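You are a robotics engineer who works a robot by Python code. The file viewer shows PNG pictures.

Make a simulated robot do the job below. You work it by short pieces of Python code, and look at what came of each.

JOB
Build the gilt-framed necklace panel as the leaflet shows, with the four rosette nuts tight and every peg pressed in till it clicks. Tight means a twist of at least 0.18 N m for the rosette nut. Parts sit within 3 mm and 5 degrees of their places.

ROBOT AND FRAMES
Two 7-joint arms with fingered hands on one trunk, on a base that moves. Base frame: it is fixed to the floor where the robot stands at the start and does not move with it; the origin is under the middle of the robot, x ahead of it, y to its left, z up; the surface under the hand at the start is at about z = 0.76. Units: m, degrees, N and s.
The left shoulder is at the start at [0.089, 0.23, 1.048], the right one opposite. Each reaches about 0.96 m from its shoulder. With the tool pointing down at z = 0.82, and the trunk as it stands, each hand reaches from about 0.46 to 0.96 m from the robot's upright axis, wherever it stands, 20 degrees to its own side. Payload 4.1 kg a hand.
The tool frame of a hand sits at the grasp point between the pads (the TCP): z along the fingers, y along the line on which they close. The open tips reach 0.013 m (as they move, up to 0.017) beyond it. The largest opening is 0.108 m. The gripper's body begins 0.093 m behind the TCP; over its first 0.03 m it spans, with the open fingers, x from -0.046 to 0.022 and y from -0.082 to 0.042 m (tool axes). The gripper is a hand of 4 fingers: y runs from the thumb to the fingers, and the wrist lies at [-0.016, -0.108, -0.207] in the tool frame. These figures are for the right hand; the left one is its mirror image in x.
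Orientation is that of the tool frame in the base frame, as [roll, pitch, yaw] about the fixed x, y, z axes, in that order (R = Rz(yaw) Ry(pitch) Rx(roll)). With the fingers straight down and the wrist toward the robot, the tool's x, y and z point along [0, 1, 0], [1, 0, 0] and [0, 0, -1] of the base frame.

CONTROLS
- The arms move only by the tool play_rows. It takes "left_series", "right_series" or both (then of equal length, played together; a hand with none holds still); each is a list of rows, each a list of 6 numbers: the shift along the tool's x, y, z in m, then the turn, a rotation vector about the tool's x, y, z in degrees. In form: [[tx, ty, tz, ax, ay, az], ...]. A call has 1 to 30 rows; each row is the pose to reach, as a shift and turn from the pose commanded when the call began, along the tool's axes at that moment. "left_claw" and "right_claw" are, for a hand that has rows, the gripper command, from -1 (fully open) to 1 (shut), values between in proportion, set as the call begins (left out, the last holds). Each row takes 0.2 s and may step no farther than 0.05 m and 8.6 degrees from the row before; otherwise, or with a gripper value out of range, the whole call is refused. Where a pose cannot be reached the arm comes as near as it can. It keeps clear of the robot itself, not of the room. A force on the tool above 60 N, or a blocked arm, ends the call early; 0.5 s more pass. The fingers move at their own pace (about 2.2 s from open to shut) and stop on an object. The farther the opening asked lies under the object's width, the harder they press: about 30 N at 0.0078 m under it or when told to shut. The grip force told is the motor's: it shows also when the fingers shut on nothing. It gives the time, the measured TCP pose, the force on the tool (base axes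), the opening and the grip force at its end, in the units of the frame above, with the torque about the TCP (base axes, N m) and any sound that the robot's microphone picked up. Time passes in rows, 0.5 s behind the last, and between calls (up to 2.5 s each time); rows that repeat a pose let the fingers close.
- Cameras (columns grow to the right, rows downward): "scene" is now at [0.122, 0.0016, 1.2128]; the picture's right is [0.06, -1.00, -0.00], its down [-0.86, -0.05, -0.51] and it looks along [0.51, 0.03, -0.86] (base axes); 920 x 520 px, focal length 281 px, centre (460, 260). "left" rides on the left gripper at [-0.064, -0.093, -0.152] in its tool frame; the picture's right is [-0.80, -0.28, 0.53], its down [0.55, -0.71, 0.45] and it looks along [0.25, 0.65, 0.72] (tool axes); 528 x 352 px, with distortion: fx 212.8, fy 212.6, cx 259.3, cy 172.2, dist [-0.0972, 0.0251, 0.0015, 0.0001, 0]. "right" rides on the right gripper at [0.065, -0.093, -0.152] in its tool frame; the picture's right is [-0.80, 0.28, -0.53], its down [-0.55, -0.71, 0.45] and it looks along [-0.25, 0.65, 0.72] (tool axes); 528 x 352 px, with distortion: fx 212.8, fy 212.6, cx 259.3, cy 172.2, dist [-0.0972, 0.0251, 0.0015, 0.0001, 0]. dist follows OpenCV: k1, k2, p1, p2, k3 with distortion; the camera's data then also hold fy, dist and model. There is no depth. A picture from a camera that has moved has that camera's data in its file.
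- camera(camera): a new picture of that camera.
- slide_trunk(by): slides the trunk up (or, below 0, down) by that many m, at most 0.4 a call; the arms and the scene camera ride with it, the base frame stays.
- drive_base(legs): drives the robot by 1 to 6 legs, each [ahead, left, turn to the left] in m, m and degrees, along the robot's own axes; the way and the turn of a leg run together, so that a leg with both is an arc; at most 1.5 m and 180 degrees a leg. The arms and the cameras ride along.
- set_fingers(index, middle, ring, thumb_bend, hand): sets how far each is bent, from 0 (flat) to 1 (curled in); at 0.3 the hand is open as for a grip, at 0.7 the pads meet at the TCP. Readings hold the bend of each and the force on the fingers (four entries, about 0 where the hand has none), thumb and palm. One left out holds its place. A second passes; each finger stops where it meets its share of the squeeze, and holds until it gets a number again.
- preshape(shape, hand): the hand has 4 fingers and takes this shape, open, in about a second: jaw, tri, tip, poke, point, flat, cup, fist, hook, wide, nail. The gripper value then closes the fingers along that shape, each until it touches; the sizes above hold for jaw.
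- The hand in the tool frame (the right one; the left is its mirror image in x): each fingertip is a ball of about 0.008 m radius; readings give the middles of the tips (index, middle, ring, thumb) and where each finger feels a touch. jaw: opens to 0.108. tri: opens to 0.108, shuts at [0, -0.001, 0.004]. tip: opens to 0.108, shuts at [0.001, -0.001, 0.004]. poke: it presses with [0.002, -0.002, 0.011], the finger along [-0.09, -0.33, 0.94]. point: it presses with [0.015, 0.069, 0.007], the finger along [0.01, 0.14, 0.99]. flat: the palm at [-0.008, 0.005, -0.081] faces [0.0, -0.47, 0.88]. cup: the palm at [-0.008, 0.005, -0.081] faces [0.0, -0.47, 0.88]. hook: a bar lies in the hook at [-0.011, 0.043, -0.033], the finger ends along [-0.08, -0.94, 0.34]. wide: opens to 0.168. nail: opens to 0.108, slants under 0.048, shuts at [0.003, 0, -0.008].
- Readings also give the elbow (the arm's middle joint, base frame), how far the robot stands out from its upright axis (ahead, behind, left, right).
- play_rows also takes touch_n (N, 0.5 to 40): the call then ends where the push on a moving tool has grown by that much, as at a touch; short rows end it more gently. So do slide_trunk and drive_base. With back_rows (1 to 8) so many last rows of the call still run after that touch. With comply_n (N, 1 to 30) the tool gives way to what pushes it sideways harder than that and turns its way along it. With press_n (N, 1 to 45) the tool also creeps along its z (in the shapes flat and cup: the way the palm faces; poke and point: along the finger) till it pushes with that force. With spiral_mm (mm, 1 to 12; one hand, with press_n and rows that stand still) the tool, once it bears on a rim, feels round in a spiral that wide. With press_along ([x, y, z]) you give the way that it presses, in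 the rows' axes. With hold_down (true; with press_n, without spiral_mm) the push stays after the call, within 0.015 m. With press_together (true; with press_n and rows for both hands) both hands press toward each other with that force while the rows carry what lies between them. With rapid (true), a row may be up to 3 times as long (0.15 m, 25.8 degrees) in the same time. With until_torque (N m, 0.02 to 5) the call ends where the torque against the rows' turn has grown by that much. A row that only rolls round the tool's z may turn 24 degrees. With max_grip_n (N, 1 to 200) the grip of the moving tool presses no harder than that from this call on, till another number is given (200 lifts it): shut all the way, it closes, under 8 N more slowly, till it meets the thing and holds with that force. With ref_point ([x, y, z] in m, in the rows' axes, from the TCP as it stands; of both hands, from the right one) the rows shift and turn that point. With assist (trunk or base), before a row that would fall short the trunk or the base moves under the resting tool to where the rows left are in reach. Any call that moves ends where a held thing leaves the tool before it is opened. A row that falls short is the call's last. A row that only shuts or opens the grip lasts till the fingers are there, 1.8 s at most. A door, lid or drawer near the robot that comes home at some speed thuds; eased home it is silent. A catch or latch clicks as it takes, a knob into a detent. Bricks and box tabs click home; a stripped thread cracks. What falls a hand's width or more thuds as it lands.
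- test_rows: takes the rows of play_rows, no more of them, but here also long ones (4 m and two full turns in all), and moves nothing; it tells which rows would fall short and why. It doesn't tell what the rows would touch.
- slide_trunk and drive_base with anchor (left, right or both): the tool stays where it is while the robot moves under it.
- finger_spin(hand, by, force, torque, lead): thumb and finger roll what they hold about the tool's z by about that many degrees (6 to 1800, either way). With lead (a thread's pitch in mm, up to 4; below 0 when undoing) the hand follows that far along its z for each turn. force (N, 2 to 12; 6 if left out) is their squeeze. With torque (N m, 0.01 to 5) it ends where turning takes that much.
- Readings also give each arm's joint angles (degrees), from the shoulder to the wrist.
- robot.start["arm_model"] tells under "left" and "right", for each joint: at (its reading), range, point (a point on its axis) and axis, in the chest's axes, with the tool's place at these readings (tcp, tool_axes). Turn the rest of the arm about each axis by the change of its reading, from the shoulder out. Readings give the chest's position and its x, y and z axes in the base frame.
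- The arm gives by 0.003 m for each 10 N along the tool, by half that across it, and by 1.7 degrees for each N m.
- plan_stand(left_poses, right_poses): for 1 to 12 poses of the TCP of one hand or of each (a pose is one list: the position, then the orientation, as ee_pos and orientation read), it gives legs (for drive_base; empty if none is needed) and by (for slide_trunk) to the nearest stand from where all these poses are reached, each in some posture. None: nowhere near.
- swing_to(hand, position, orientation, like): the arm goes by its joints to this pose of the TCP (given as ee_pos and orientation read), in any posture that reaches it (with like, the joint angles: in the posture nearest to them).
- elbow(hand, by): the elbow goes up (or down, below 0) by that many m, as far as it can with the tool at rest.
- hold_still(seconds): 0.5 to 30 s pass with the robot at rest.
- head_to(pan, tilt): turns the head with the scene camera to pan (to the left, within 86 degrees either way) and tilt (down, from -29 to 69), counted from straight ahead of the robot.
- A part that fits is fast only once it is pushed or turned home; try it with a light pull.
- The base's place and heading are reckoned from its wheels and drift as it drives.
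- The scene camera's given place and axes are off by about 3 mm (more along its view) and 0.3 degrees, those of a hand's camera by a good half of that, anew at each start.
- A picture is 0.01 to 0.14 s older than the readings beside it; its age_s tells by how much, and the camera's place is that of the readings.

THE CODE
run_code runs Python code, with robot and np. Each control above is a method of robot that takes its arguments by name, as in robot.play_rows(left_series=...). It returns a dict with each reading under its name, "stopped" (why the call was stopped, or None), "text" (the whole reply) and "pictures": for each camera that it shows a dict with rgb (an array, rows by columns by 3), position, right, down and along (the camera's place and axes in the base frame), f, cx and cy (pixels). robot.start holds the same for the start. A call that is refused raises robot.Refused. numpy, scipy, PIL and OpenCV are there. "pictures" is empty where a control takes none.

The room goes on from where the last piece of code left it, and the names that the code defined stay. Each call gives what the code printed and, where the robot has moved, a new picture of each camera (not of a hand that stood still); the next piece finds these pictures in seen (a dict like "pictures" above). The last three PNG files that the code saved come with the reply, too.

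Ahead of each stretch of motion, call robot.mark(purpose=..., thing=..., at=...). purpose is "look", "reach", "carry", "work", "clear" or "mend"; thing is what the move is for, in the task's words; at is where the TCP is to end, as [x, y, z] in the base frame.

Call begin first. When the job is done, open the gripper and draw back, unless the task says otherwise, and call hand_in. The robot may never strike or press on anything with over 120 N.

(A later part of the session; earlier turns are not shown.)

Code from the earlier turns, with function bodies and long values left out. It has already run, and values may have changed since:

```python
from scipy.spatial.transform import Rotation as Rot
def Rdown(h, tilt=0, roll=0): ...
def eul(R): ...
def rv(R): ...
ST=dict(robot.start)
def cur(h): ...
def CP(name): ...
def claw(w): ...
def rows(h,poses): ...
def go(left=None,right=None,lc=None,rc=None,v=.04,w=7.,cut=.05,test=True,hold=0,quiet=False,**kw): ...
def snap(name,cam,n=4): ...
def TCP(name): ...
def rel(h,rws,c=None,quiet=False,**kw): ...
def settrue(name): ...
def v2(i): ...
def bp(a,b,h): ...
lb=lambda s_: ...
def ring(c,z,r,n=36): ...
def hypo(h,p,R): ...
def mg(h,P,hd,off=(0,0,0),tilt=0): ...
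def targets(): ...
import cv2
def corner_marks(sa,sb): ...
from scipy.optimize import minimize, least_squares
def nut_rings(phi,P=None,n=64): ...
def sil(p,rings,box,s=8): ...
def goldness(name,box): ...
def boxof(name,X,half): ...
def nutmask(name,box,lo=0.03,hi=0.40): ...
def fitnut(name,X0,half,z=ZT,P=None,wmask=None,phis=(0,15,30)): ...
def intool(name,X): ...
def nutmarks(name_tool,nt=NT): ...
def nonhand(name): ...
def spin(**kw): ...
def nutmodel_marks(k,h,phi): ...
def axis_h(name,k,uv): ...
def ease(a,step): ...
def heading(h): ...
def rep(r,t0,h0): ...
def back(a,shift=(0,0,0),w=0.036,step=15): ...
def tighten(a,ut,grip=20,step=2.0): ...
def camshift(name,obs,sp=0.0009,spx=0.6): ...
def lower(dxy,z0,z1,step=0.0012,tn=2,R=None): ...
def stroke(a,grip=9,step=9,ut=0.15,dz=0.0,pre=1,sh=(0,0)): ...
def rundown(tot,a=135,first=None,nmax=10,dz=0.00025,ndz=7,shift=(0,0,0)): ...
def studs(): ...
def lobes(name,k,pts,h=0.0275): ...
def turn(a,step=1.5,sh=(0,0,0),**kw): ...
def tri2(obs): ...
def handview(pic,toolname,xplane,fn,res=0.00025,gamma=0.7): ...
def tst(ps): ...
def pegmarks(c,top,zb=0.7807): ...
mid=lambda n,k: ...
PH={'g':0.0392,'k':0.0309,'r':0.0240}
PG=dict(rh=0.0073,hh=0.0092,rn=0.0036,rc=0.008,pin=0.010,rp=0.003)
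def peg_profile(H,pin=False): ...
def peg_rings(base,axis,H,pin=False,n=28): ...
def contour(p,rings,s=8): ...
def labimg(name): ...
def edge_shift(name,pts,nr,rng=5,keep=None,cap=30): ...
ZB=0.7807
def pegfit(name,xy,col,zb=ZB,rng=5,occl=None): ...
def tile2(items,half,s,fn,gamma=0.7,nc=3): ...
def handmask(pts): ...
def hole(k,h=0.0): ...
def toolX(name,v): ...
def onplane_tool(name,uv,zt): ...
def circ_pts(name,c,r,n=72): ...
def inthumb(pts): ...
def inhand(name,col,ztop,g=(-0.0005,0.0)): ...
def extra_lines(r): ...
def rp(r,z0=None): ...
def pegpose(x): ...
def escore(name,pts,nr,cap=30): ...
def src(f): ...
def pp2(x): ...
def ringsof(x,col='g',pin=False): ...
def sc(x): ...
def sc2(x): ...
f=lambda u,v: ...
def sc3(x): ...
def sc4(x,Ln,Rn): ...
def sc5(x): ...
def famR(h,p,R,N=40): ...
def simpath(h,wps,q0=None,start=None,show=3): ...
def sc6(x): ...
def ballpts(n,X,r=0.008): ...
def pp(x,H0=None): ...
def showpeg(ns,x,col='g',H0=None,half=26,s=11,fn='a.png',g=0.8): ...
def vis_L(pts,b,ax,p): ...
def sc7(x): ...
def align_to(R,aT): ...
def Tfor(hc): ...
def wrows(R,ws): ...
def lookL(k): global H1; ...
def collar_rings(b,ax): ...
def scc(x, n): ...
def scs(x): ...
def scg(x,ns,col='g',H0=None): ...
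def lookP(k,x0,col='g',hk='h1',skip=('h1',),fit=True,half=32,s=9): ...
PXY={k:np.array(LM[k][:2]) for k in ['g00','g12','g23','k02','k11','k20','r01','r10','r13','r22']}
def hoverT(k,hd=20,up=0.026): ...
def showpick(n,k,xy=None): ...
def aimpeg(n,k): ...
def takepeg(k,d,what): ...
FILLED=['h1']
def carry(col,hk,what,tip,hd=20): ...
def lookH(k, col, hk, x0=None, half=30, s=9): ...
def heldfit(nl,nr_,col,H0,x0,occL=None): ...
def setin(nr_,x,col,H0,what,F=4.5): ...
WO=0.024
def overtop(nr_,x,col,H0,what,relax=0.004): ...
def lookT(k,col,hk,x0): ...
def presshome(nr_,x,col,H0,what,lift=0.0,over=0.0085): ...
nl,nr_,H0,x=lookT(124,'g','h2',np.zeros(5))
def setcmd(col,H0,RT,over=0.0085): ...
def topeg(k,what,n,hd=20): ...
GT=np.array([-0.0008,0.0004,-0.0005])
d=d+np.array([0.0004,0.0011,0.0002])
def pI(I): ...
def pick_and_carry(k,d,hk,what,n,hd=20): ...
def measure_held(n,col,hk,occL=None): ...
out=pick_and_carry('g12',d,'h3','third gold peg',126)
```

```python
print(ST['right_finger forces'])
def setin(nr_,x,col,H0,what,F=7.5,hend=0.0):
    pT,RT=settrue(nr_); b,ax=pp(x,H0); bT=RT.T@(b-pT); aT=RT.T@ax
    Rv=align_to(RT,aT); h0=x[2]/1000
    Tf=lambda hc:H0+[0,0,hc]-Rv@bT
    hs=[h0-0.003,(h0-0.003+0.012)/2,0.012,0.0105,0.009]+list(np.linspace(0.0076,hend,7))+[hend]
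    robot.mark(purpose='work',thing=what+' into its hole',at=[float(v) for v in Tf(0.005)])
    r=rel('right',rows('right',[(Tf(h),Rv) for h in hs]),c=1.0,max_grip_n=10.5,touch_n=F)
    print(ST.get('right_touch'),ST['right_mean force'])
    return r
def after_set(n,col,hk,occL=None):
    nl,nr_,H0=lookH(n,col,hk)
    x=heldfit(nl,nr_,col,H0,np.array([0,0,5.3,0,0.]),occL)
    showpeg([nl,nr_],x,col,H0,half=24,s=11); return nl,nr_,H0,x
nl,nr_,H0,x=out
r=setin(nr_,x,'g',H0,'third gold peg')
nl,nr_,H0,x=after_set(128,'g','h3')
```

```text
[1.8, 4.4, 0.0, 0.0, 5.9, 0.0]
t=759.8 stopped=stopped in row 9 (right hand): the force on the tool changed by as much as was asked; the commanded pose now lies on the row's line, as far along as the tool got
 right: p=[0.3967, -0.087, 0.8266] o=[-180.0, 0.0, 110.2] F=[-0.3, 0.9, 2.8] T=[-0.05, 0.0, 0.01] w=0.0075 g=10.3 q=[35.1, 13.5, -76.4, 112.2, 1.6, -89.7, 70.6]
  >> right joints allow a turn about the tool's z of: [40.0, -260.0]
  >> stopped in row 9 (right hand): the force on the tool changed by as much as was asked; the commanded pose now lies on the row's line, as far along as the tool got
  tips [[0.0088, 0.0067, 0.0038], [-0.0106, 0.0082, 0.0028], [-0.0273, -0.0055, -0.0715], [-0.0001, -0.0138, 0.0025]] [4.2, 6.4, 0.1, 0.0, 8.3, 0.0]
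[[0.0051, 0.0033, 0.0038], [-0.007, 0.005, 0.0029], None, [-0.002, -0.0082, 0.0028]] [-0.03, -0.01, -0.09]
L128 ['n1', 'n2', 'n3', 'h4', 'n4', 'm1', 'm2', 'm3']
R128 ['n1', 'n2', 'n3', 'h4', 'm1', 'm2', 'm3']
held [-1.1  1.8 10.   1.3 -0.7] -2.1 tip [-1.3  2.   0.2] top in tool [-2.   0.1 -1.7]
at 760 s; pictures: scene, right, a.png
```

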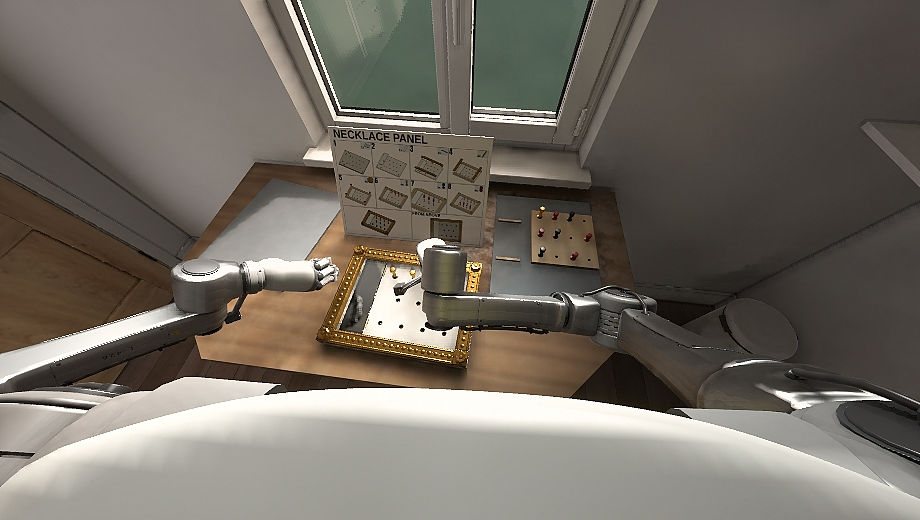

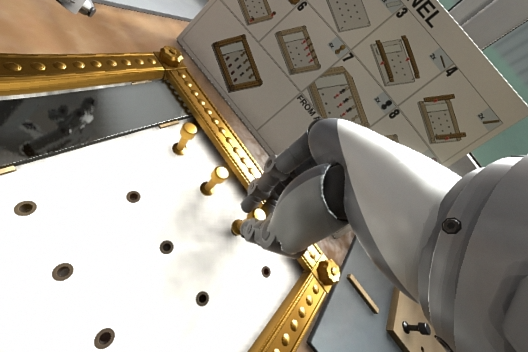

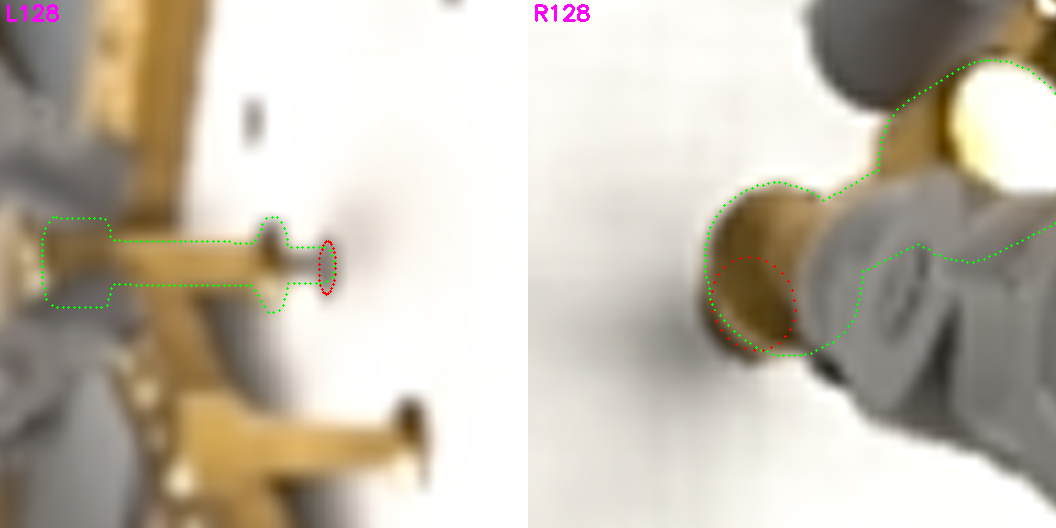

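```python
def centre(nr_,x,col,H0,hs,what=None):
    pT,RT=settrue(nr_); b,ax=pp(x,H0); bT=RT.T@(b-pT); aT=RT.T@ax
    Rv=align_to(RT,aT); Tf=lambda hc:H0+[0,0,hc]-Rv@bT
    if what: robot.mark(purpose='carry',thing=what,at=[float(v) for v in Tf(hs[-1])])
    return pT,RT,[(Tf(h),Rv) for h in hs]
pT,RT,ps_=centre(nr_,x,'g',H0,[0.0125,0.012])
robot.mark(purpose='mend',thing='third gold peg on the rim of its hole',at=[float(v) for v in ps_[-1][0]])
r=rel('right',rows('right',[(pT+[0,0,0.0025],RT)]+ps_))
nl,nr_,H0=lookH(129,'g','h3')
x=heldfit(nl,nr_,'g',H0,np.array([0,0,12,0,0.]))
showpeg([nl,nr_],x,'g',H0,half=24,s=11)
```

```text
t=760.9 stopped=None
 right: p=[0.398, -0.089, 0.8283] o=[179.2, 1.1, 110.1] F=[0.1, 0.2, 0.8] T=[0.01, 0.01, -0.04] w=0.0068 g=6.4 q=[35.2, 13.5, -77.0, 112.3, 0.4, -90.6, 70.5]
  >> right joints allow a turn about the tool's z of: [40.0, -270.0]
  tips [[0.0088, 0.0067, 0.0038], [-0.0097, 0.009, 0.0038], [-0.0273, -0.0055, -0.0715], [-0.0001, -0.0138, 0.0025]] [3.4, 5.2, 0.0, 0.0, 5.6, 0.0]
L129 ['n1', 'n2', 'n3', 'h4', 'n4', 'm1', 'm2', 'm3']
R129 ['n1', 'n2', 'h4', 'm1', 'm2', 'm3']
held [-0.2 -0.6 11.9  0.4 -0.1] -2.02 tip [-0.3 -0.6  2.1] top in tool [-1.8  0.1 -2.1]
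at 761 s; pictures: scene, a.png
```

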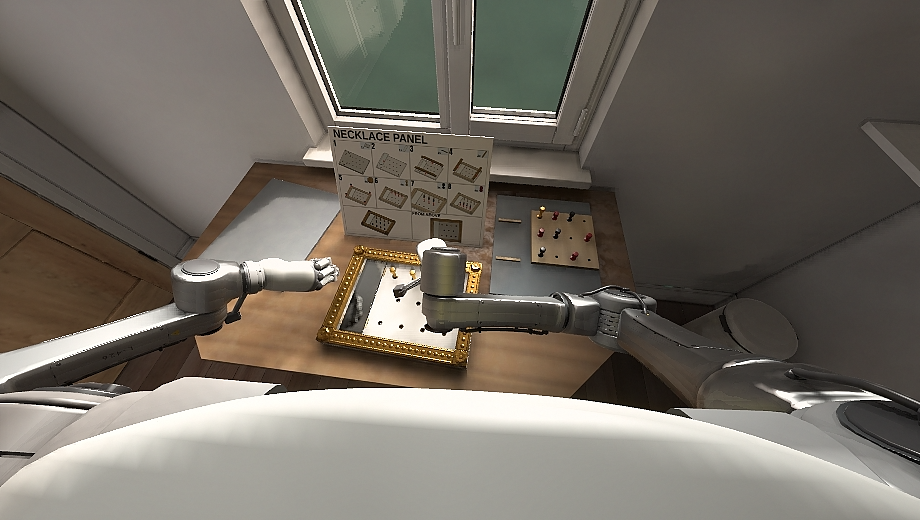

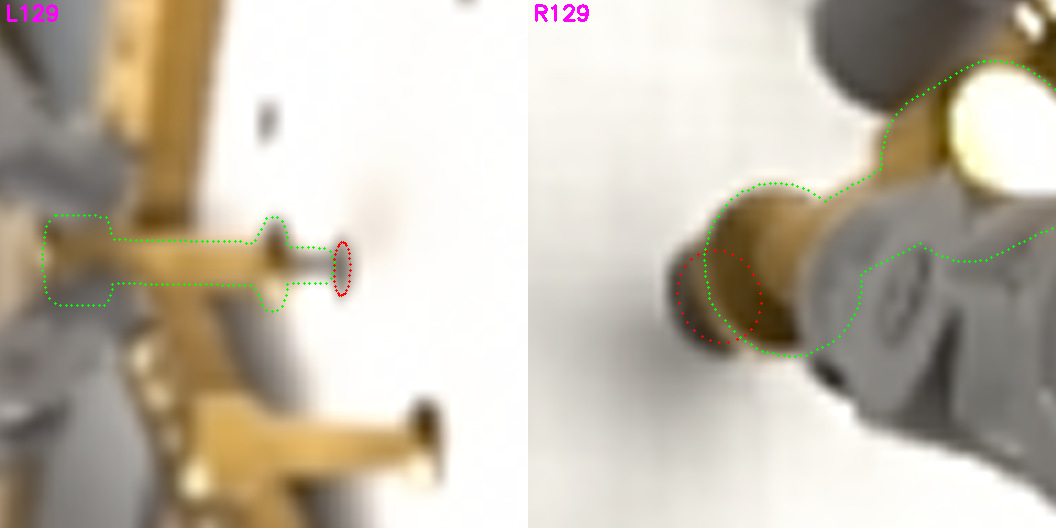

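```python
def pushin(nr_,x,col,H0,what,F=7.5,hend=0.0,g=0.6):
    pT,RT=settrue(nr_); b,ax=pp(x,H0); tip=b-ax*PG['pin']; dxy=-(tip-H0)[:2]*g; h0=x[2]/1000
    hs=[h0-0.0013,0.009]+list(np.linspace(0.0076,hend,7))+[hend]
    robot.mark(purpose='work',thing=what+' into its hole',at=[float(v) for v in pT+np.r_[dxy,0.005-h0]])
    r=rel('right',wrows(RT,[np.r_[dxy,h-h0] for h in hs]),c=1.0,max_grip_n=10.5,touch_n=F)
    print(ST.get('right_touch'))
    return r
r=pushin(nr_,x,'g',H0,'third gold peg')
nl,nr_,H0,x=after_set(130,'g','h3')
```

```text
t=763.3 stopped=stopped in row 9 (right hand): the force on the tool changed by as much as was asked; the commanded pose now lies on the row's line, as far along as the tool got
 right: p=[0.3978, -0.0887, 0.8222] o=[179.2, 1.1, 110.1] F=[0.7, -0.4, 0.4] T=[-0.02, -0.03, -0.01] w=0.0078 g=10.6 q=[34.8, 13.3, -77.2, 111.3, -0.1, -89.7, 70.5]
  >> right joints allow a turn about the tool's z of: [40.0, -270.0]
  >> stopped in row 9 (right hand): the force on the tool changed by as much as was asked; the commanded pose now lies on the row's line, as far along as the tool got
  tips [[0.0088, 0.0067, 0.0038], [-0.0092, 0.0091, 0.004], [-0.0273, -0.0055, -0.0715], [-0.0001, -0.0138, 0.0025]] [4.4, 8.0, 0.0, 0.1, 8.2, 0.0]
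[[0.0052, 0.0036, 0.0038], [-0.0058, 0.0055, 0.0035], None, [-0.0015, -0.0078, 0.003]]
L130 ['n1', 'n2', 'n3', 'h4', 'n4', 'm1', 'm2', 'm3']
R130 ['n2', 'h4', 'm1', 'm2', 'm3']
held [-0.   0.4  5.   1.   0.6] -2.06 tip [-0.2  0.3 -4.8] top in tool [-1.8  0.4 -1.7]
at 763 s; pictures: scene, right, a.png
```

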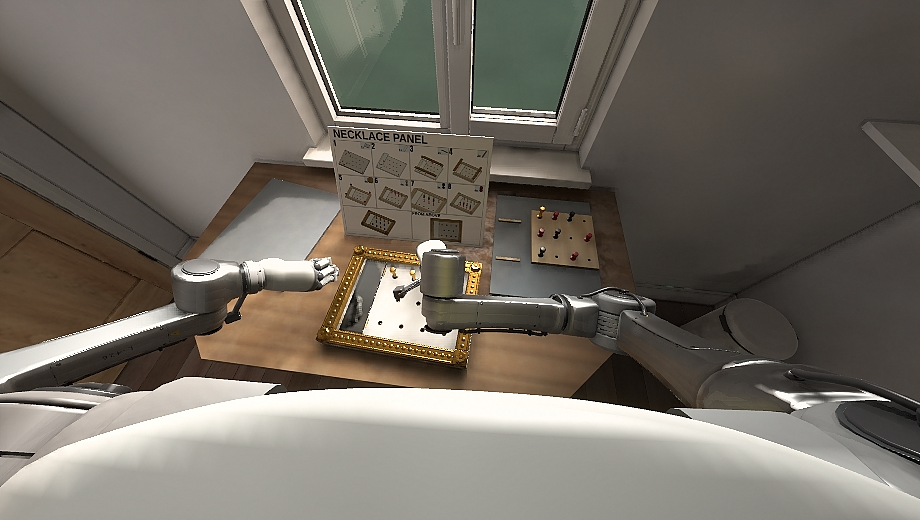

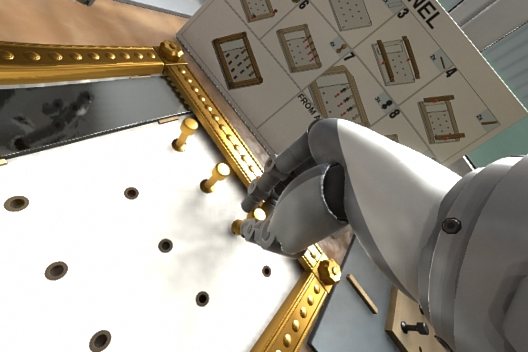

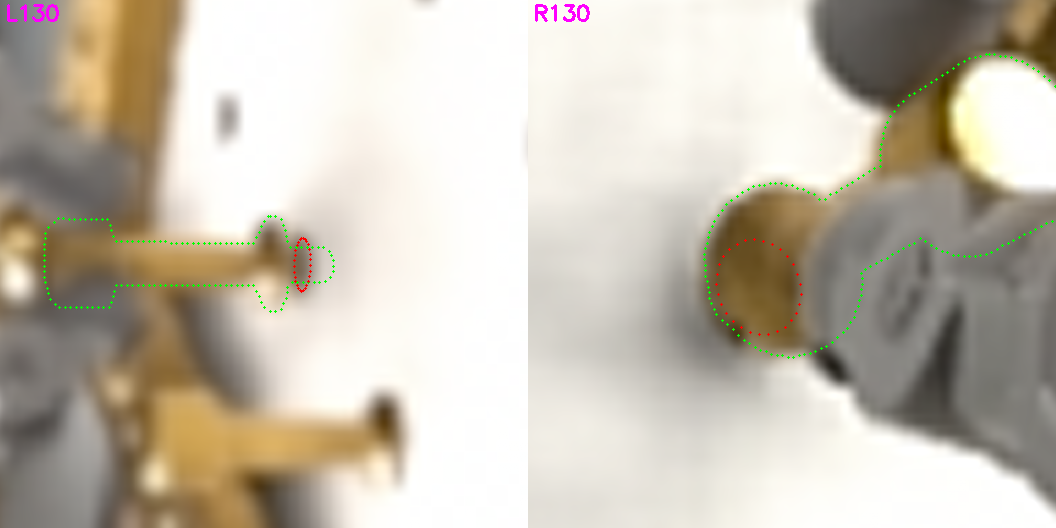

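```python
IDX=np.array([0.0093,0.0200,0.0045])
def overtop(nr_,x,col,H0,what,tilt=0):
    pT,RT=settrue(nr_); b,ax=pp(x,H0); top=b+PH[col]*ax
    Rk=Rdown(np.degrees(np.arctan2(RT[1,1],RT[0,1])),tilt)
    T=top+[0,0,0.0097+0.004]-Rk@(IDX+[0.0007,0.001,0])
    robot.mark(purpose='reach',thing='top of the '+what,at=[float(v) for v in T])
    d=T-pT; up=max(d[2],top[2]+0.0185-pT[2])
    P_=[pT,pT,pT+[0,0,0.005],pT+[0,0,up*0.75],pT+[d[0]*0.12,d[1]*0.12,up+0.001],pT+[d[0]*0.5,d[1]*0.5,max(up,d[2])+0.002],pT+[d[0]*0.88,d[1]*0.88,d[2]+0.001],T]
    Rs=[Rot.from_rotvec(f*rv(Rk@RT.T)).as_matrix()@RT for f in (0,0,0,0,0.15,0.5,0.88,1)]
    return rel('right',rows('right',list(zip(P_,Rs))),c=claw(WO))
r=overtop(nr_,x,'g',H0,'third gold peg')
nl,nr_,H0,x=lookT(131,'g','h3',x)
```

```text
t=766.1 stopped=None
 right: p=[0.3812, -0.1074, 0.8418] o=[179.4, 0.3, 110.3] F=[-0.3, 0.3, 0.7] T=[0.01, -0.01, 0.01] w=0.0253 g=0.1 q=[33.4, 15.4, -76.2, 117.8, 0.0, -93.3, 69.6]
  >> right joints allow a turn about the tool's z of: [40.0, -270.0]
  tips [[0.0089, 0.0199, 0.0038], [-0.0093, 0.0194, 0.0035], [-0.0269, -0.008, -0.0595], [-0.0005, -0.019, 0.0027]] [0.0, 0.1, 0.0, 0.1, 0.0, 0.0]
L131 ['n1', 'n2', 'n3', 'h4', 'n4', 'm1', 'm2', 'm3']
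R131 ['n1', 'n2', 'n3', 'm1', 'm2', 'm3']
peg [ 0.8  0.1  3.5 -1.5  1.5] -1.37 top [-0.2  1.2 42.7] ball [-0.6 -1.1 58.6]
at 766 s; pictures: scene, right, a.png
```

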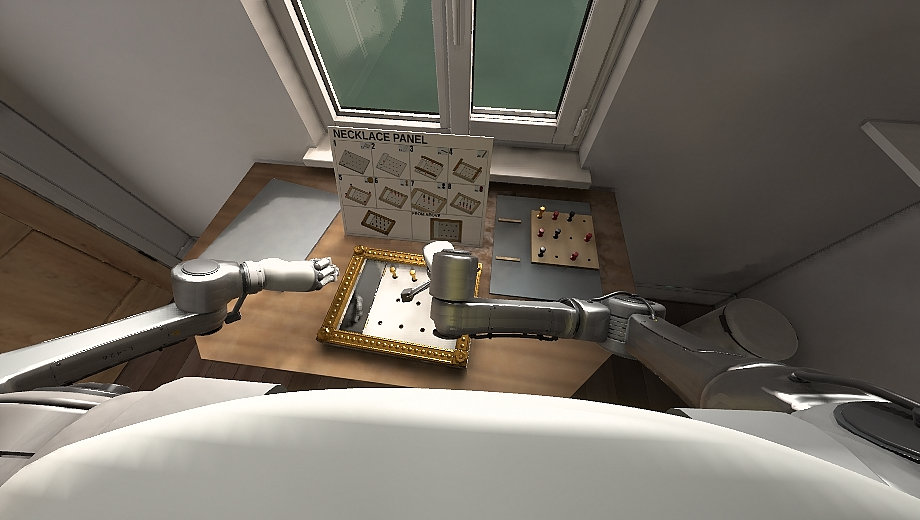

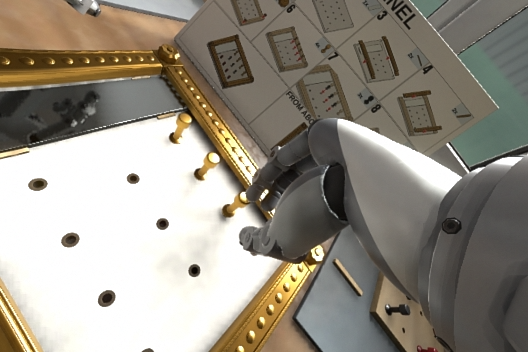

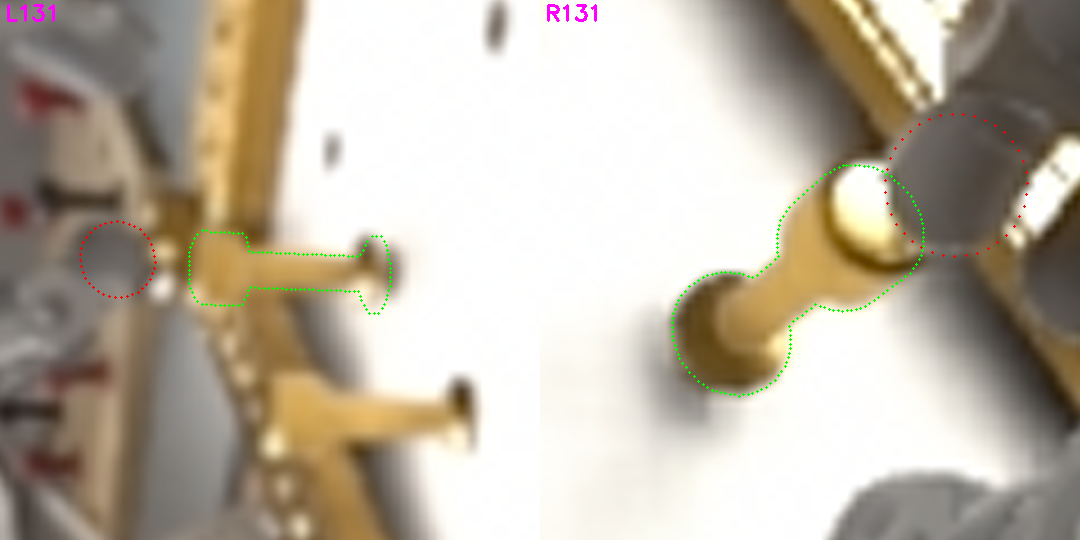

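```python
def presshome(nr_,x,col,H0,what,over=0.0085):
    pT,RT=settrue(nr_); b,ax=pp(x,H0); top=b+PH[col]*ax
    bl=pT+RT@IDX; yv=RT[:,1].copy(); xv=RT[:,0].copy(); yv[2]=xv[2]=0
    off=-0.001*yv-0.0007*xv
    s0=top+off+[0,0,0.0105]-bl
    e=H0+[0,0,PH[col]+0.0097-over]+off+0.0025*yv-bl
    n=int(np.ceil((s0[2]-e[2])/0.0016))
    ws=[np.r_[s0[:2],min(0,s0[2]+0.002)]]+[s0+(e-s0)*i/n for i in range(0,n+1)]
    robot.mark(purpose='work',thing=what+': press till it clicks',at=[float(v) for v in H0+[0,0,PH[col]+0.0097]-RT@IDX])
    r=rel('right',wrows(RT,ws+[ws[-1]]*2),touch_n=25)
    print(ST.get('right_touch'),ST['right_mean force'])
    CMD[:]=[None if r['stopped'] else pT+e,RT]
    return r
CMD=[None,None]
def usecmd():
    if CMD[0] is not None: ST['right_ee_pos']=CMD[0].tolist(); ST['right_orientation']=eul(CMD[1])
    CMD[0]=None
r=presshome(nr_,x,'g',H0,'third gold peg')
nl,nr_,H0,x=lookT(132,'g','h3',np.zeros(5))
```

```text
t=768.9 stopped=None
 right: p=[0.3842, -0.1057, 0.8315] o=[179.0, -0.1, 110.2] F=[-0.2, -0.7, 17.1] T=[0.2, -0.27, 0.02] w=0.0239 g=0.1 q=[32.7, 15.7, -76.4, 116.2, -0.8, -90.7, 69.7]
 heard: snap
  >> right joints allow a turn about the tool's z of: [40.0, -270.0]
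  >> heard: snap
  tips [[0.0092, 0.0189, 0.0042], [-0.0093, 0.0194, 0.0035], [-0.0269, -0.008, -0.0595], [-0.0005, -0.019, 0.0027]] [16.7, 0.0, 0.1, 0.1, 0.1, 0.0]
[[0.0084, 0.0198, 0.0131], None, None, None] [-0.5, -1.16, 17.05]
L132 ['n1', 'n2', 'n3', 'h4', 'n4', 'm1', 'm2', 'm3']
R132 ['n1', 'n2', 'n3', 'm1', 'm2', 'm3']
peg [ 0.9  0.  -0.4  0.8  1.8] -1.47 top [ 1.4  1.2 38.7] ball [ 1.3 -0.4 48.7]
at 769 s; pictures: scene, right, a.png
```

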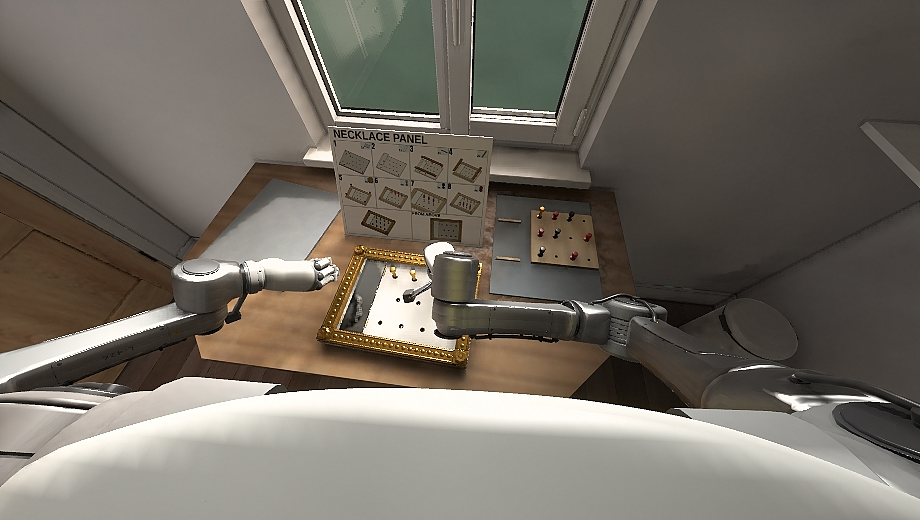

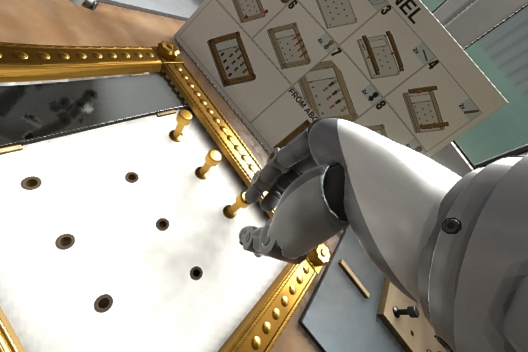

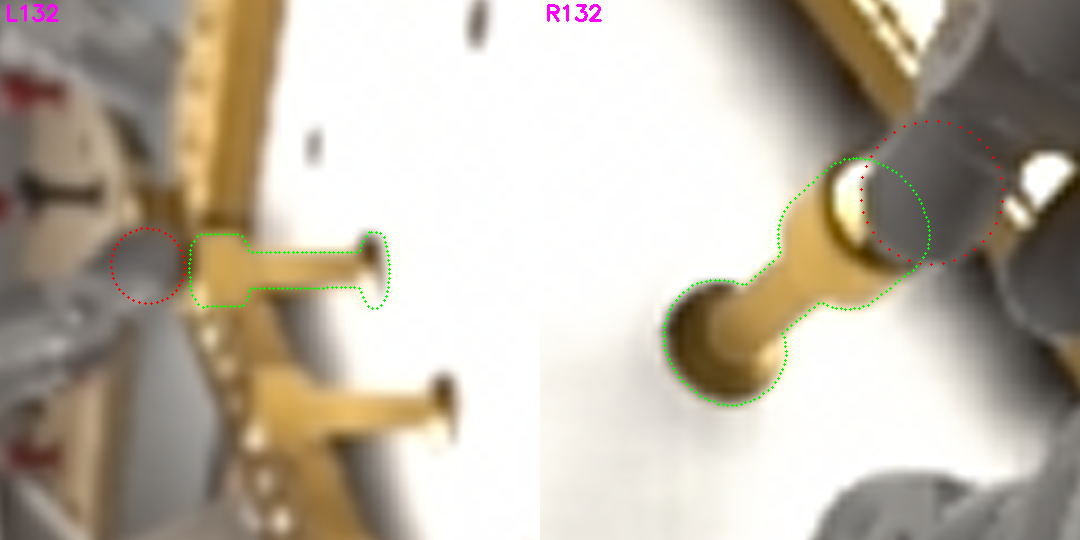

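```python
FILLED.append('h3')
def via_for(p,q):
    # keep the hand's fingers away from the leaflet's right edge
    t=(-0.27-p[1])/(q[1]-p[1]); x=p[0]+t*(q[0]-p[0])
    return [np.array([0.455,-0.295])] if 0<t<1 and x>0.46 else []
def topeg(k,what,n,hd=20):
    usecmd(); p,R=cur('right'); Th_,Rh_=hoverT(k,hd)
    robot.mark(purpose='reach',thing=what,at=[float(v) for v in Th_])
    zc=0.866
    r=go(right=[(np.r_[p[:2],zc],R)]+[(np.r_[v,zc],Rh_) for v in via_for(p,Th_)]+[(np.r_[Th_[:2],zc],Rh_),(Th_,Rh_)],rc=claw(0.034),cut=0.025)
    if r is None: return None,None
    snap(n,'right',6)
    return aimpeg(n,k)
def carry(col,hk,what,tip,hd=20):
    p,R=cur('right'); Rc=Rdown(hd); H0=hole(hk)
    T=H0+[0,0,0.008]-Rc@np.array([tip[0],tip[1],GT[2]+PH[col]+PG['pin']])
    zc=0.8345+PH[col]+PG['pin']
    robot.mark(purpose='carry',thing=what,at=[float(v) for v in T])
    r=rel('right',[[0,0,-z,0,0,0] for z in (0.003,0.009,0.018)],quiet=True)
    p,R=cur('right')
    r=go(right=[(np.r_[p[:2],zc],R)]+[(np.r_[v,zc],Rc) for v in via_for(p,T)]+[(np.r_[T[:2],zc],Rc),(T,Rc)],cut=0.025,v=0.035,hold=1)
    return r
d,s_=topeg('g00','fourth gold peg','R133')
```

```text
t=771.9 stopped=None
 right: p=[0.6378, -0.3919, 0.8423] o=[-179.6, -0.4, 110.3] F=[0.1, 0.2, 0.1] T=[0.0, -0.02, 0.02] w=0.035 g=0.1 q=[41.3, 45.6, -56.4, 96.6, 36.7, -54.3, 40.9]
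  >> right joints allow a turn about the tool's z of: [150.0, -110.0]
g00 xy [ 0.6392 -0.3935] score 0.65 shift tool [-1.2  0.1 23. ]
at 772 s; pictures: scene, right, a.png
```

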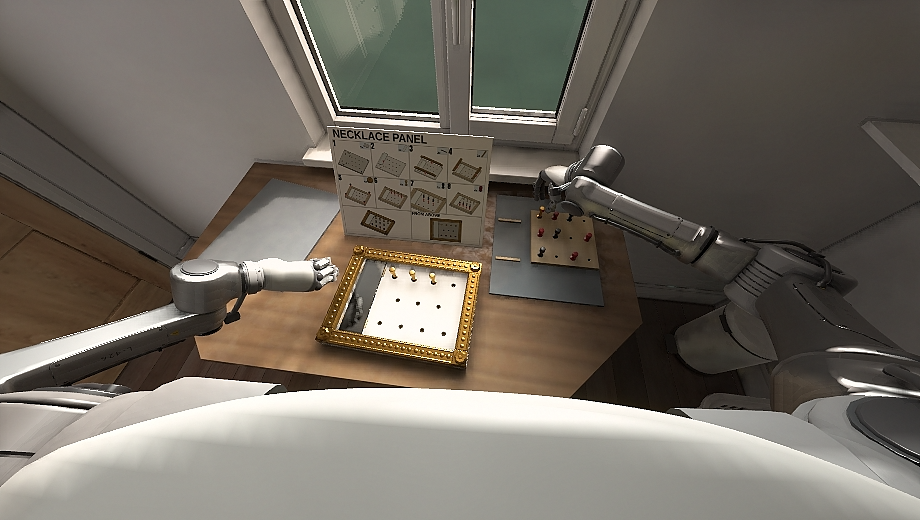

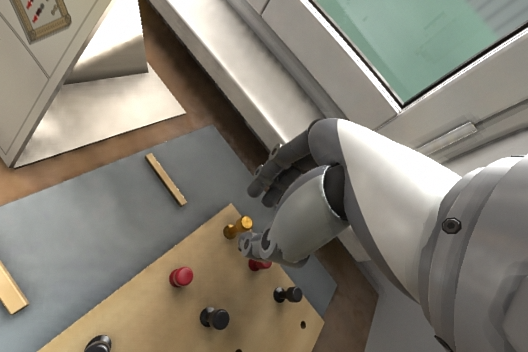

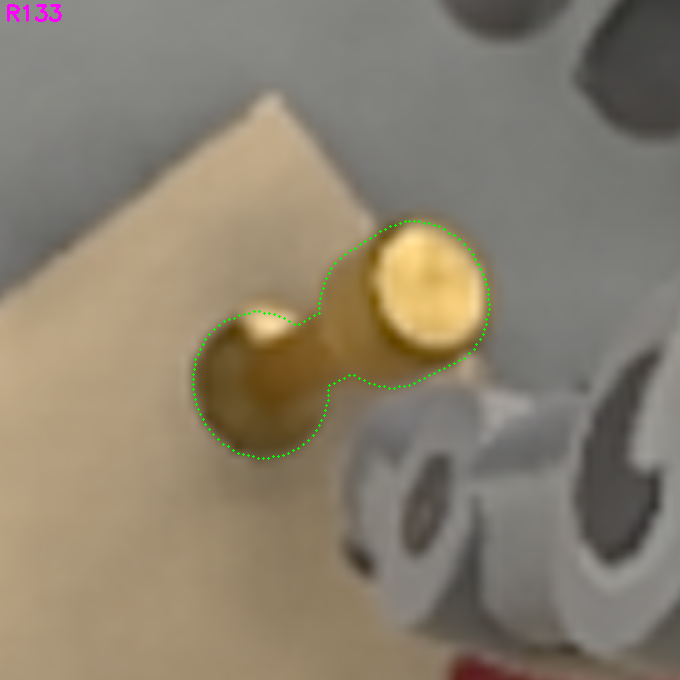

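```python
HANDPOLY=np.array([[236,236],[246,226],[244,185],[275,140],[315,115],[420,135],[470,170],[528,150],[528,352],[420,352],[350,250],[300,272],[240,262]],np.float32)
def allpegs(n,keys):
    out={}; p=CP(n)
    for k in keys:
        b=np.r_[PXY[k],ZB]; pts,_=contour(p,peg_rings(b,[0,0,1],PH[k[0]])) if (b-p['position'])@p['along']>0.05 else (None,None)
        if pts is None: continue
        if pts[:,0].min()<4 or pts[:,1].min()<4 or pts[:,0].max()>524 or pts[:,1].max()>348: continue
        if np.mean([cv2.pointPolygonTest(HANDPOLY,(float(a),float(b_)),False)>=0 for a,b_ in pts])>0.25: continue
        xy,s_,_=pegfit(n,PXY[k],k[0],rng=4)
        if s_>0.4: out[k]=xy
    return out
KEYS=['g00','g12','g23','k02','k11','k20','r01','r10','r13','r22']
AP={n:allpegs(n,[k for k in KEYS if k not in gone]) for n,gone in (('R92',()),('R93',()),('R117',()),('R118',()),('R125',('g23',)),('R126',('g23',)),('R133',('g23','g12')))}
def solveblock(AP):
    ns=list(AP); ks=sorted({k for n in ns for k in AP[n]})
    def res(v):
        X={k:PXY[k]+v[2*i:2*i+2]/1000 for i,k in enumerate(ks)}; o=2*len(ks); r=[]
        for j,n in enumerate(ns):
            t=v[o+4*j:o+4*j+4]; c=CP(n)['position']
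            for k,xy in AP[n].items():
                hgt=c[2]-(ZB+0.55*PH[k[0]]); w=xy-c[:2]
                pred=c[:2]+t[:2]/1000+w*(1+t[2]/1000/hgt)+np.radians(t[3])*np.array([-w[1],w[0]])
                r+=list((pred-X[k])*1000/0.25)
            r+=[t[0]/1.5,t[1]/1.5,t[2]/1.2,t[3]/0.2]
        return np.r_[r,v[:o]/3]
    s=least_squares(res,np.zeros(2*len(ks)+4*len(ns))); o=2*len(ks)
    for j,n in enumerate(ns): print(n,list(AP[n]),'pose err',np.round(s.x[o+4*j:o+4*j+4],1))
    return {k:PXY[k]+s.x[2*i:2*i+2]/1000 for i,k in enumerate(ks)},{n:s.x[o+4*j:o+4*j+4] for j,n in enumerate(ns)}
BX_,BE=solveblock(AP); print({k:np.round((BX_[k]-PXY[k])*1000,1) for k in BX_}); print(TCP('R133')[0])
```

```text
R92 ['g23', 'k20', 'r10'] pose err [ 0.1  0.7 -0.2 -0. ]
R93 ['g23', 'k20'] pose err [ 0.2  0.1 -0.1  0. ]
R117 ['g00', 'g12', 'k11', 'k20', 'r01', 'r10', 'r22'] pose err [-0.2 -0.3 -0.7  0. ]
R118 ['g00', 'g12', 'k11', 'k20', 'r01', 'r10', 'r22'] pose err [-0.6  0.6 -0.6  0.1]
R125 ['g00', 'g12', 'k11', 'k20', 'r01', 'r10', 'r22'] pose err [-0.3 -0.4 -0.1 -0. ]
R126 ['g00', 'k11', 'k20', 'r10', 'r22'] pose err [-0.8  0.7  0.7 -0. ]
R133 ['k02', 'k11', 'r10'] pose err [-0.8 -0.1  0.  -0. ]
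{'g00': array([ 0.8, -0.8]), 'g12': array([ 0.8, -0.9]), 'g23': array([ 2.1, -0.8]), 'k02': array([ 1.8, -1. ]), 'k11': array([ 0.3, -0.6]), 'k20': array([ 1.1, -0.2]), 'r01': array([ 0.5, -0.2]), 'r10': array([0.5, 0.3]), 'r22': array([ 1.5, -0.4])}
[ 0.6382 -0.3919  0.8424]
at 772 s; pictures: none, as the robot has not moved
```

```python
PXY.update(BX_)
d=d-np.array([0,0,0.0006])
out=pick_and_carry('g00',d,'h4','fourth gold peg',134)
```

```text
t=775.3 stopped=None
 right: p=[0.6377, -0.3948, 0.8206] o=[-179.6, -0.4, 110.3] F=[0.1, -0.6, 1.1] T=[-0.02, 0.02, 0.01] w=0.0055 g=7.3 q=[40.0, 44.3, -56.8, 94.1, 35.2, -52.1, 40.4]
  >> right joints allow a turn about the tool's z of: [150.0, -100.0]
  tips [[0.0103, 0.008, 0.0046], [-0.0099, 0.0117, 0.0041], [-0.0266, -0.0082, -0.0634], [0.0003, -0.0126, 0.0031]] [2.7, 3.4, 0.1, 0.0, 6.4, 0.0]
[[0.0051, 0.004, 0.0052], [-0.0058, 0.0062, 0.0045], None, [-0.0007, -0.007, 0.0038]]
{'collar': array([ 0.8, -0.5, 38.2]), 'top': array([-0.6, -0.1, -0.5]), 'tilt': array([ 2. , -0.7]), 'tip': array([ 1. , -0.6, 46.2]), 's': array([0.5, 0.7])}
t=780.1 stopped=None
 right: p=[0.3933, -0.145, 0.8341] o=[-180.0, 0.3, 109.6] F=[0.0, 0.9, -0.6] T=[0.0, 0.02, -0.01] w=0.0048 g=9.8 q=[33.3, 21.4, -75.6, 120.1, 1.9, -90.3, 70.1]
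  >> right joints allow a turn about the tool's z of: [40.0, -280.0]
L135 ['n1', 'n2', 'n3', 'n4', 'm1', 'm2', 'm3']
R135 ['n2', 'n3', 'n4', 'm1', 'm2', 'm3']
{'collar': array([ 0. , -0.9, 38.2]), 'top': array([-0.5, -0.2, -0.5]), 'tilt': array([ 0.7, -1. ]), 'tip': array([ 0.1, -1. , 46.2]), 's': array([0.8, 0.9])}
mono [ 1.3 -0.4 16.6  1.1 -0.1]
held [ 1.9 -0.4 15.5  1.1 -0.4] -1.88 tip [ 1.7 -0.4  5.7] top in tool [-0.9  0.3  0.5]
at 780 s; pictures: scene, right, a.png
```

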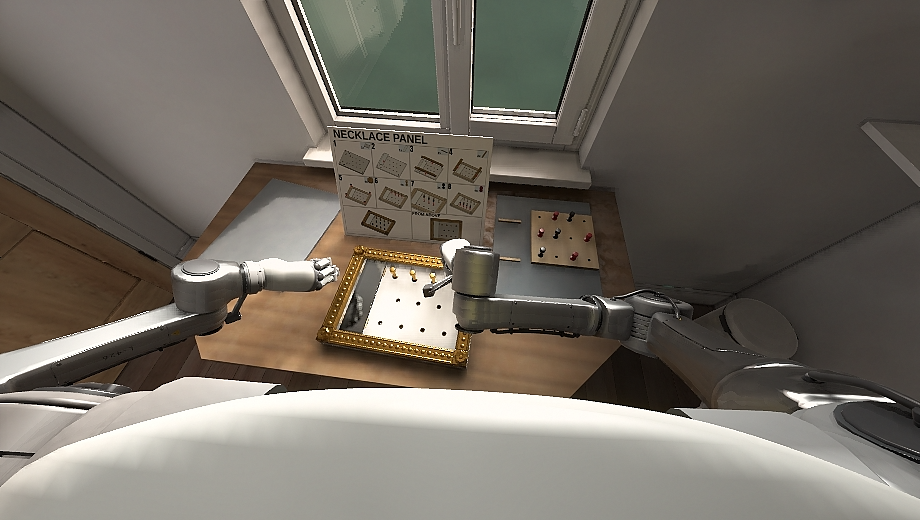

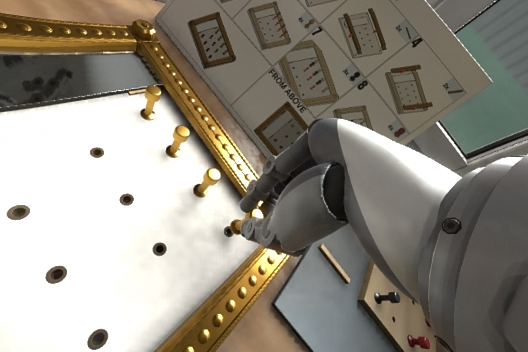

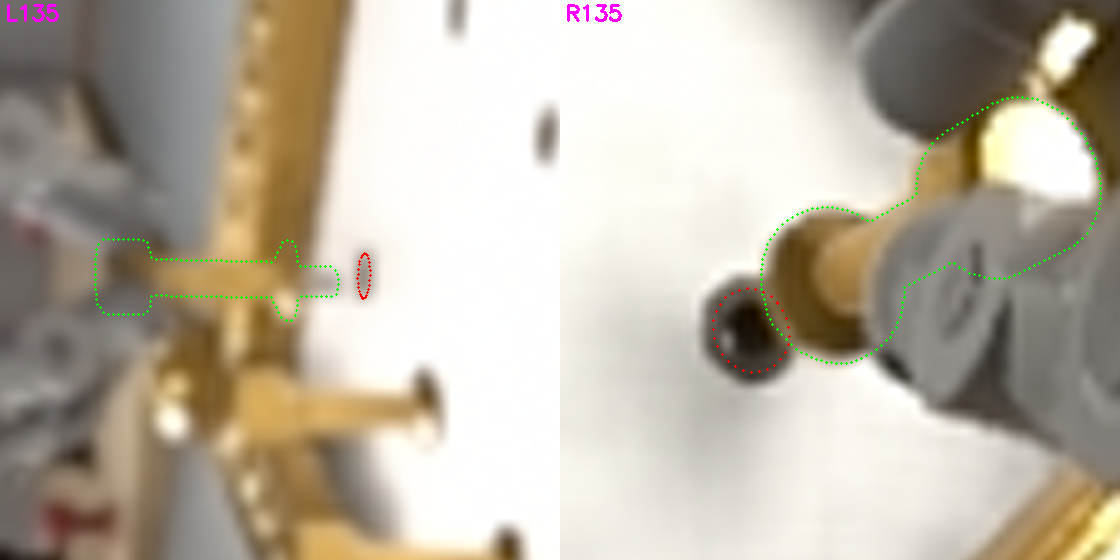

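```python
def centre_and_push(out,col,hk,what,n,occL=None,tol=1.2):
    nl,nr_,H0,x=out
    h0=x[2]/1000
    pT,RT,ps_=centre(nr_,x,col,H0,[0.0118+(h0-0.0118)*0.55,0.0118+(h0-0.0118)*0.15,0.0118],what)
    r=rel('right',rows('right',ps_),quiet=True)
    nl,nr_,H0=lookH(n,col,hk)
    x=heldfit(nl,nr_,col,H0,np.array([0,0,11.8,0,0.]),occL)
    showpeg([nl,nr_],x,col,H0,half=24,s=11,fn='b.png')
    b,ax=pp(x,H0); e=np.linalg.norm((b-ax*PG['pin']-H0)[:2])*1000
    if e>tol: print('off by',e); return nl,nr_,H0,x
    r=pushin(nr_,x,col,H0,what)
    return after_set(n+1,col,hk,occL)
out=centre_and_push(out,'g','h4','fourth gold peg',136)
```

```text
L136 ['n1', 'n2', 'n3', 'n4', 'm1', 'm2', 'm3']
R136 ['n2', 'n3', 'n4', 'm1', 'm2', 'm3']
held [ 0.8  1.  10.2  0.7 -0.9] -1.92 tip [0.6 1.1 0.4] top in tool [-1.6  1.2  1.9]
off by 1.2967332188805398
at 781 s; pictures: scene, right, b.png
```

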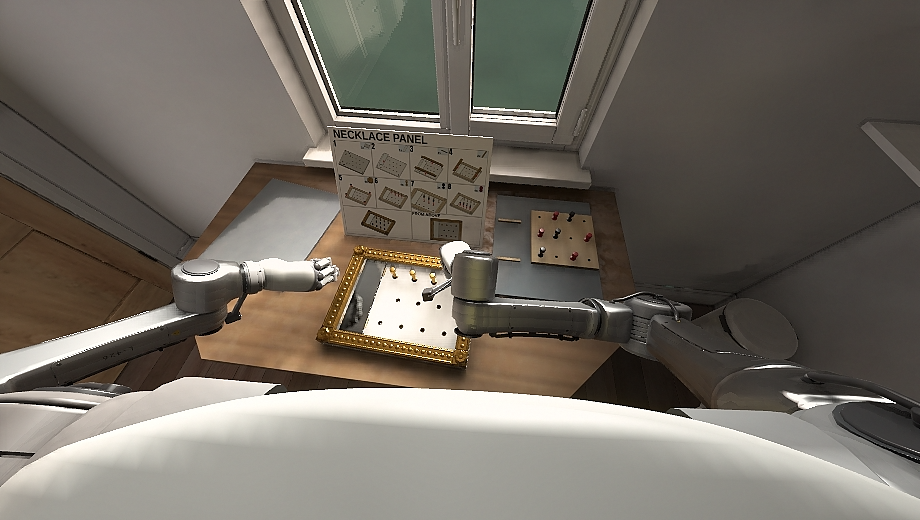

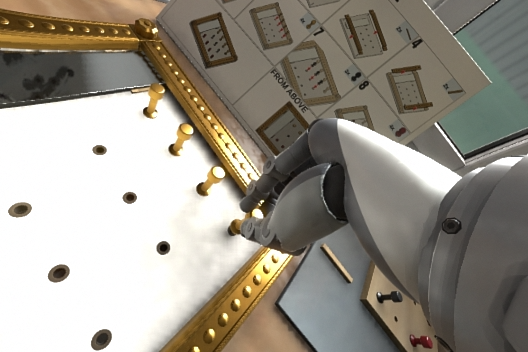

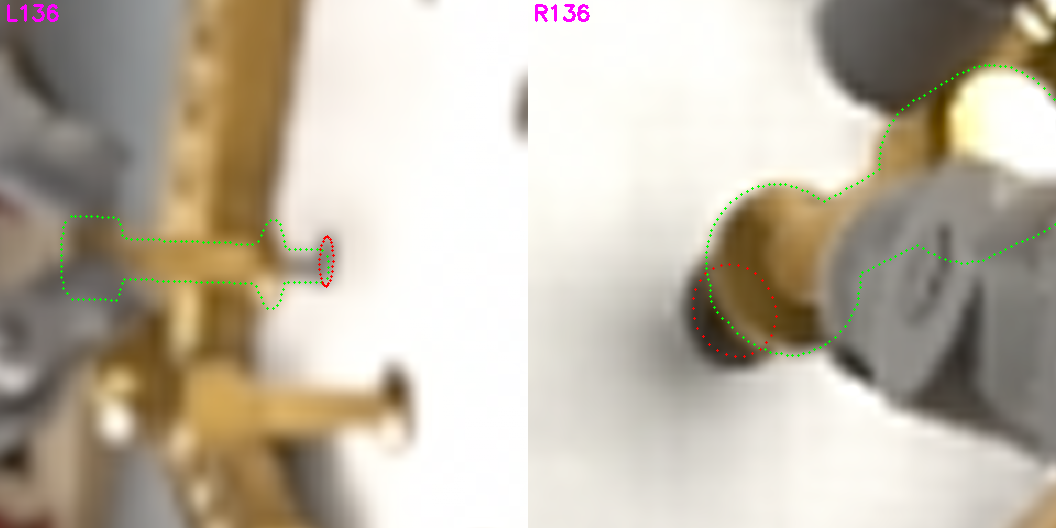

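```python
nl,nr_,H0,x=out
x=np.array([0.3,1.1,11.2,0.7,-0.9])
def pushin(nr_,x,col,H0,what,F=7.5,hend=0.0,g=0.75):
    pT,RT=settrue(nr_); b,ax=pp(x,H0); tip=b-ax*PG['pin']; dxy=-(tip-H0)[:2]*g; h0=x[2]/1000
    hs=[h0-0.0004,0.0098,0.0085]+list(np.linspace(0.0072,hend,7))+[hend]
    robot.mark(purpose='work',thing=what+' into its hole',at=[float(v) for v in pT+np.r_[dxy,0.005-h0]])
    r=rel('right',wrows(RT,[np.r_[dxy,h-h0] for h in hs]),c=1.0,max_grip_n=10.5,touch_n=F)
    print(ST.get('right_touch'))
    return r
r=pushin(nr_,x,'g',H0,'fourth gold peg',g=0.85)
nl,nr_,H0,x=after_set(137,'g','h4')
```

```text
t=783.7 stopped=stopped in row 10 (right hand): the force on the tool changed by as much as was asked; the commanded pose now lies on the row's line, as far along as the tool got
 right: p=[0.3915, -0.143, 0.8258] o=[179.2, 0.6, 109.6] F=[0.2, 0.0, 1.8] T=[0.01, 0.0, 0.02] w=0.0046 g=10.8 q=[32.3, 21.4, -76.6, 119.1, -0.4, -89.0, 70.4]
  >> right joints allow a turn about the tool's z of: [50.0, -290.0]
  >> stopped in row 10 (right hand): the force on the tool changed by as much as was asked; the commanded pose now lies on the row's line, as far along as the tool got
  tips [[0.0105, 0.0067, 0.0049], [-0.0093, 0.0097, 0.004], [-0.0268, -0.0034, -0.0711], [-0.0004, -0.012, 0.0031]] [4.9, 7.3, 0.1, 0.0, 10.2, 0.0]
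[[0.0053, 0.0042, 0.0041], [-0.0058, 0.006, 0.004], None, [0.0002, -0.0071, 0.0033]]
L137 ['n1', 'n2', 'n3', 'n4', 'm1', 'm2', 'm3']
R137 ['n2', 'n3', 'm1', 'm2', 'm3']
held [-0.1  0.2  5.1  2.  -0.9] -1.87 tip [-0.4  0.4 -4.7] top in tool [-1.2  1.6  1.4]
at 784 s; pictures: scene, right, a.png
```

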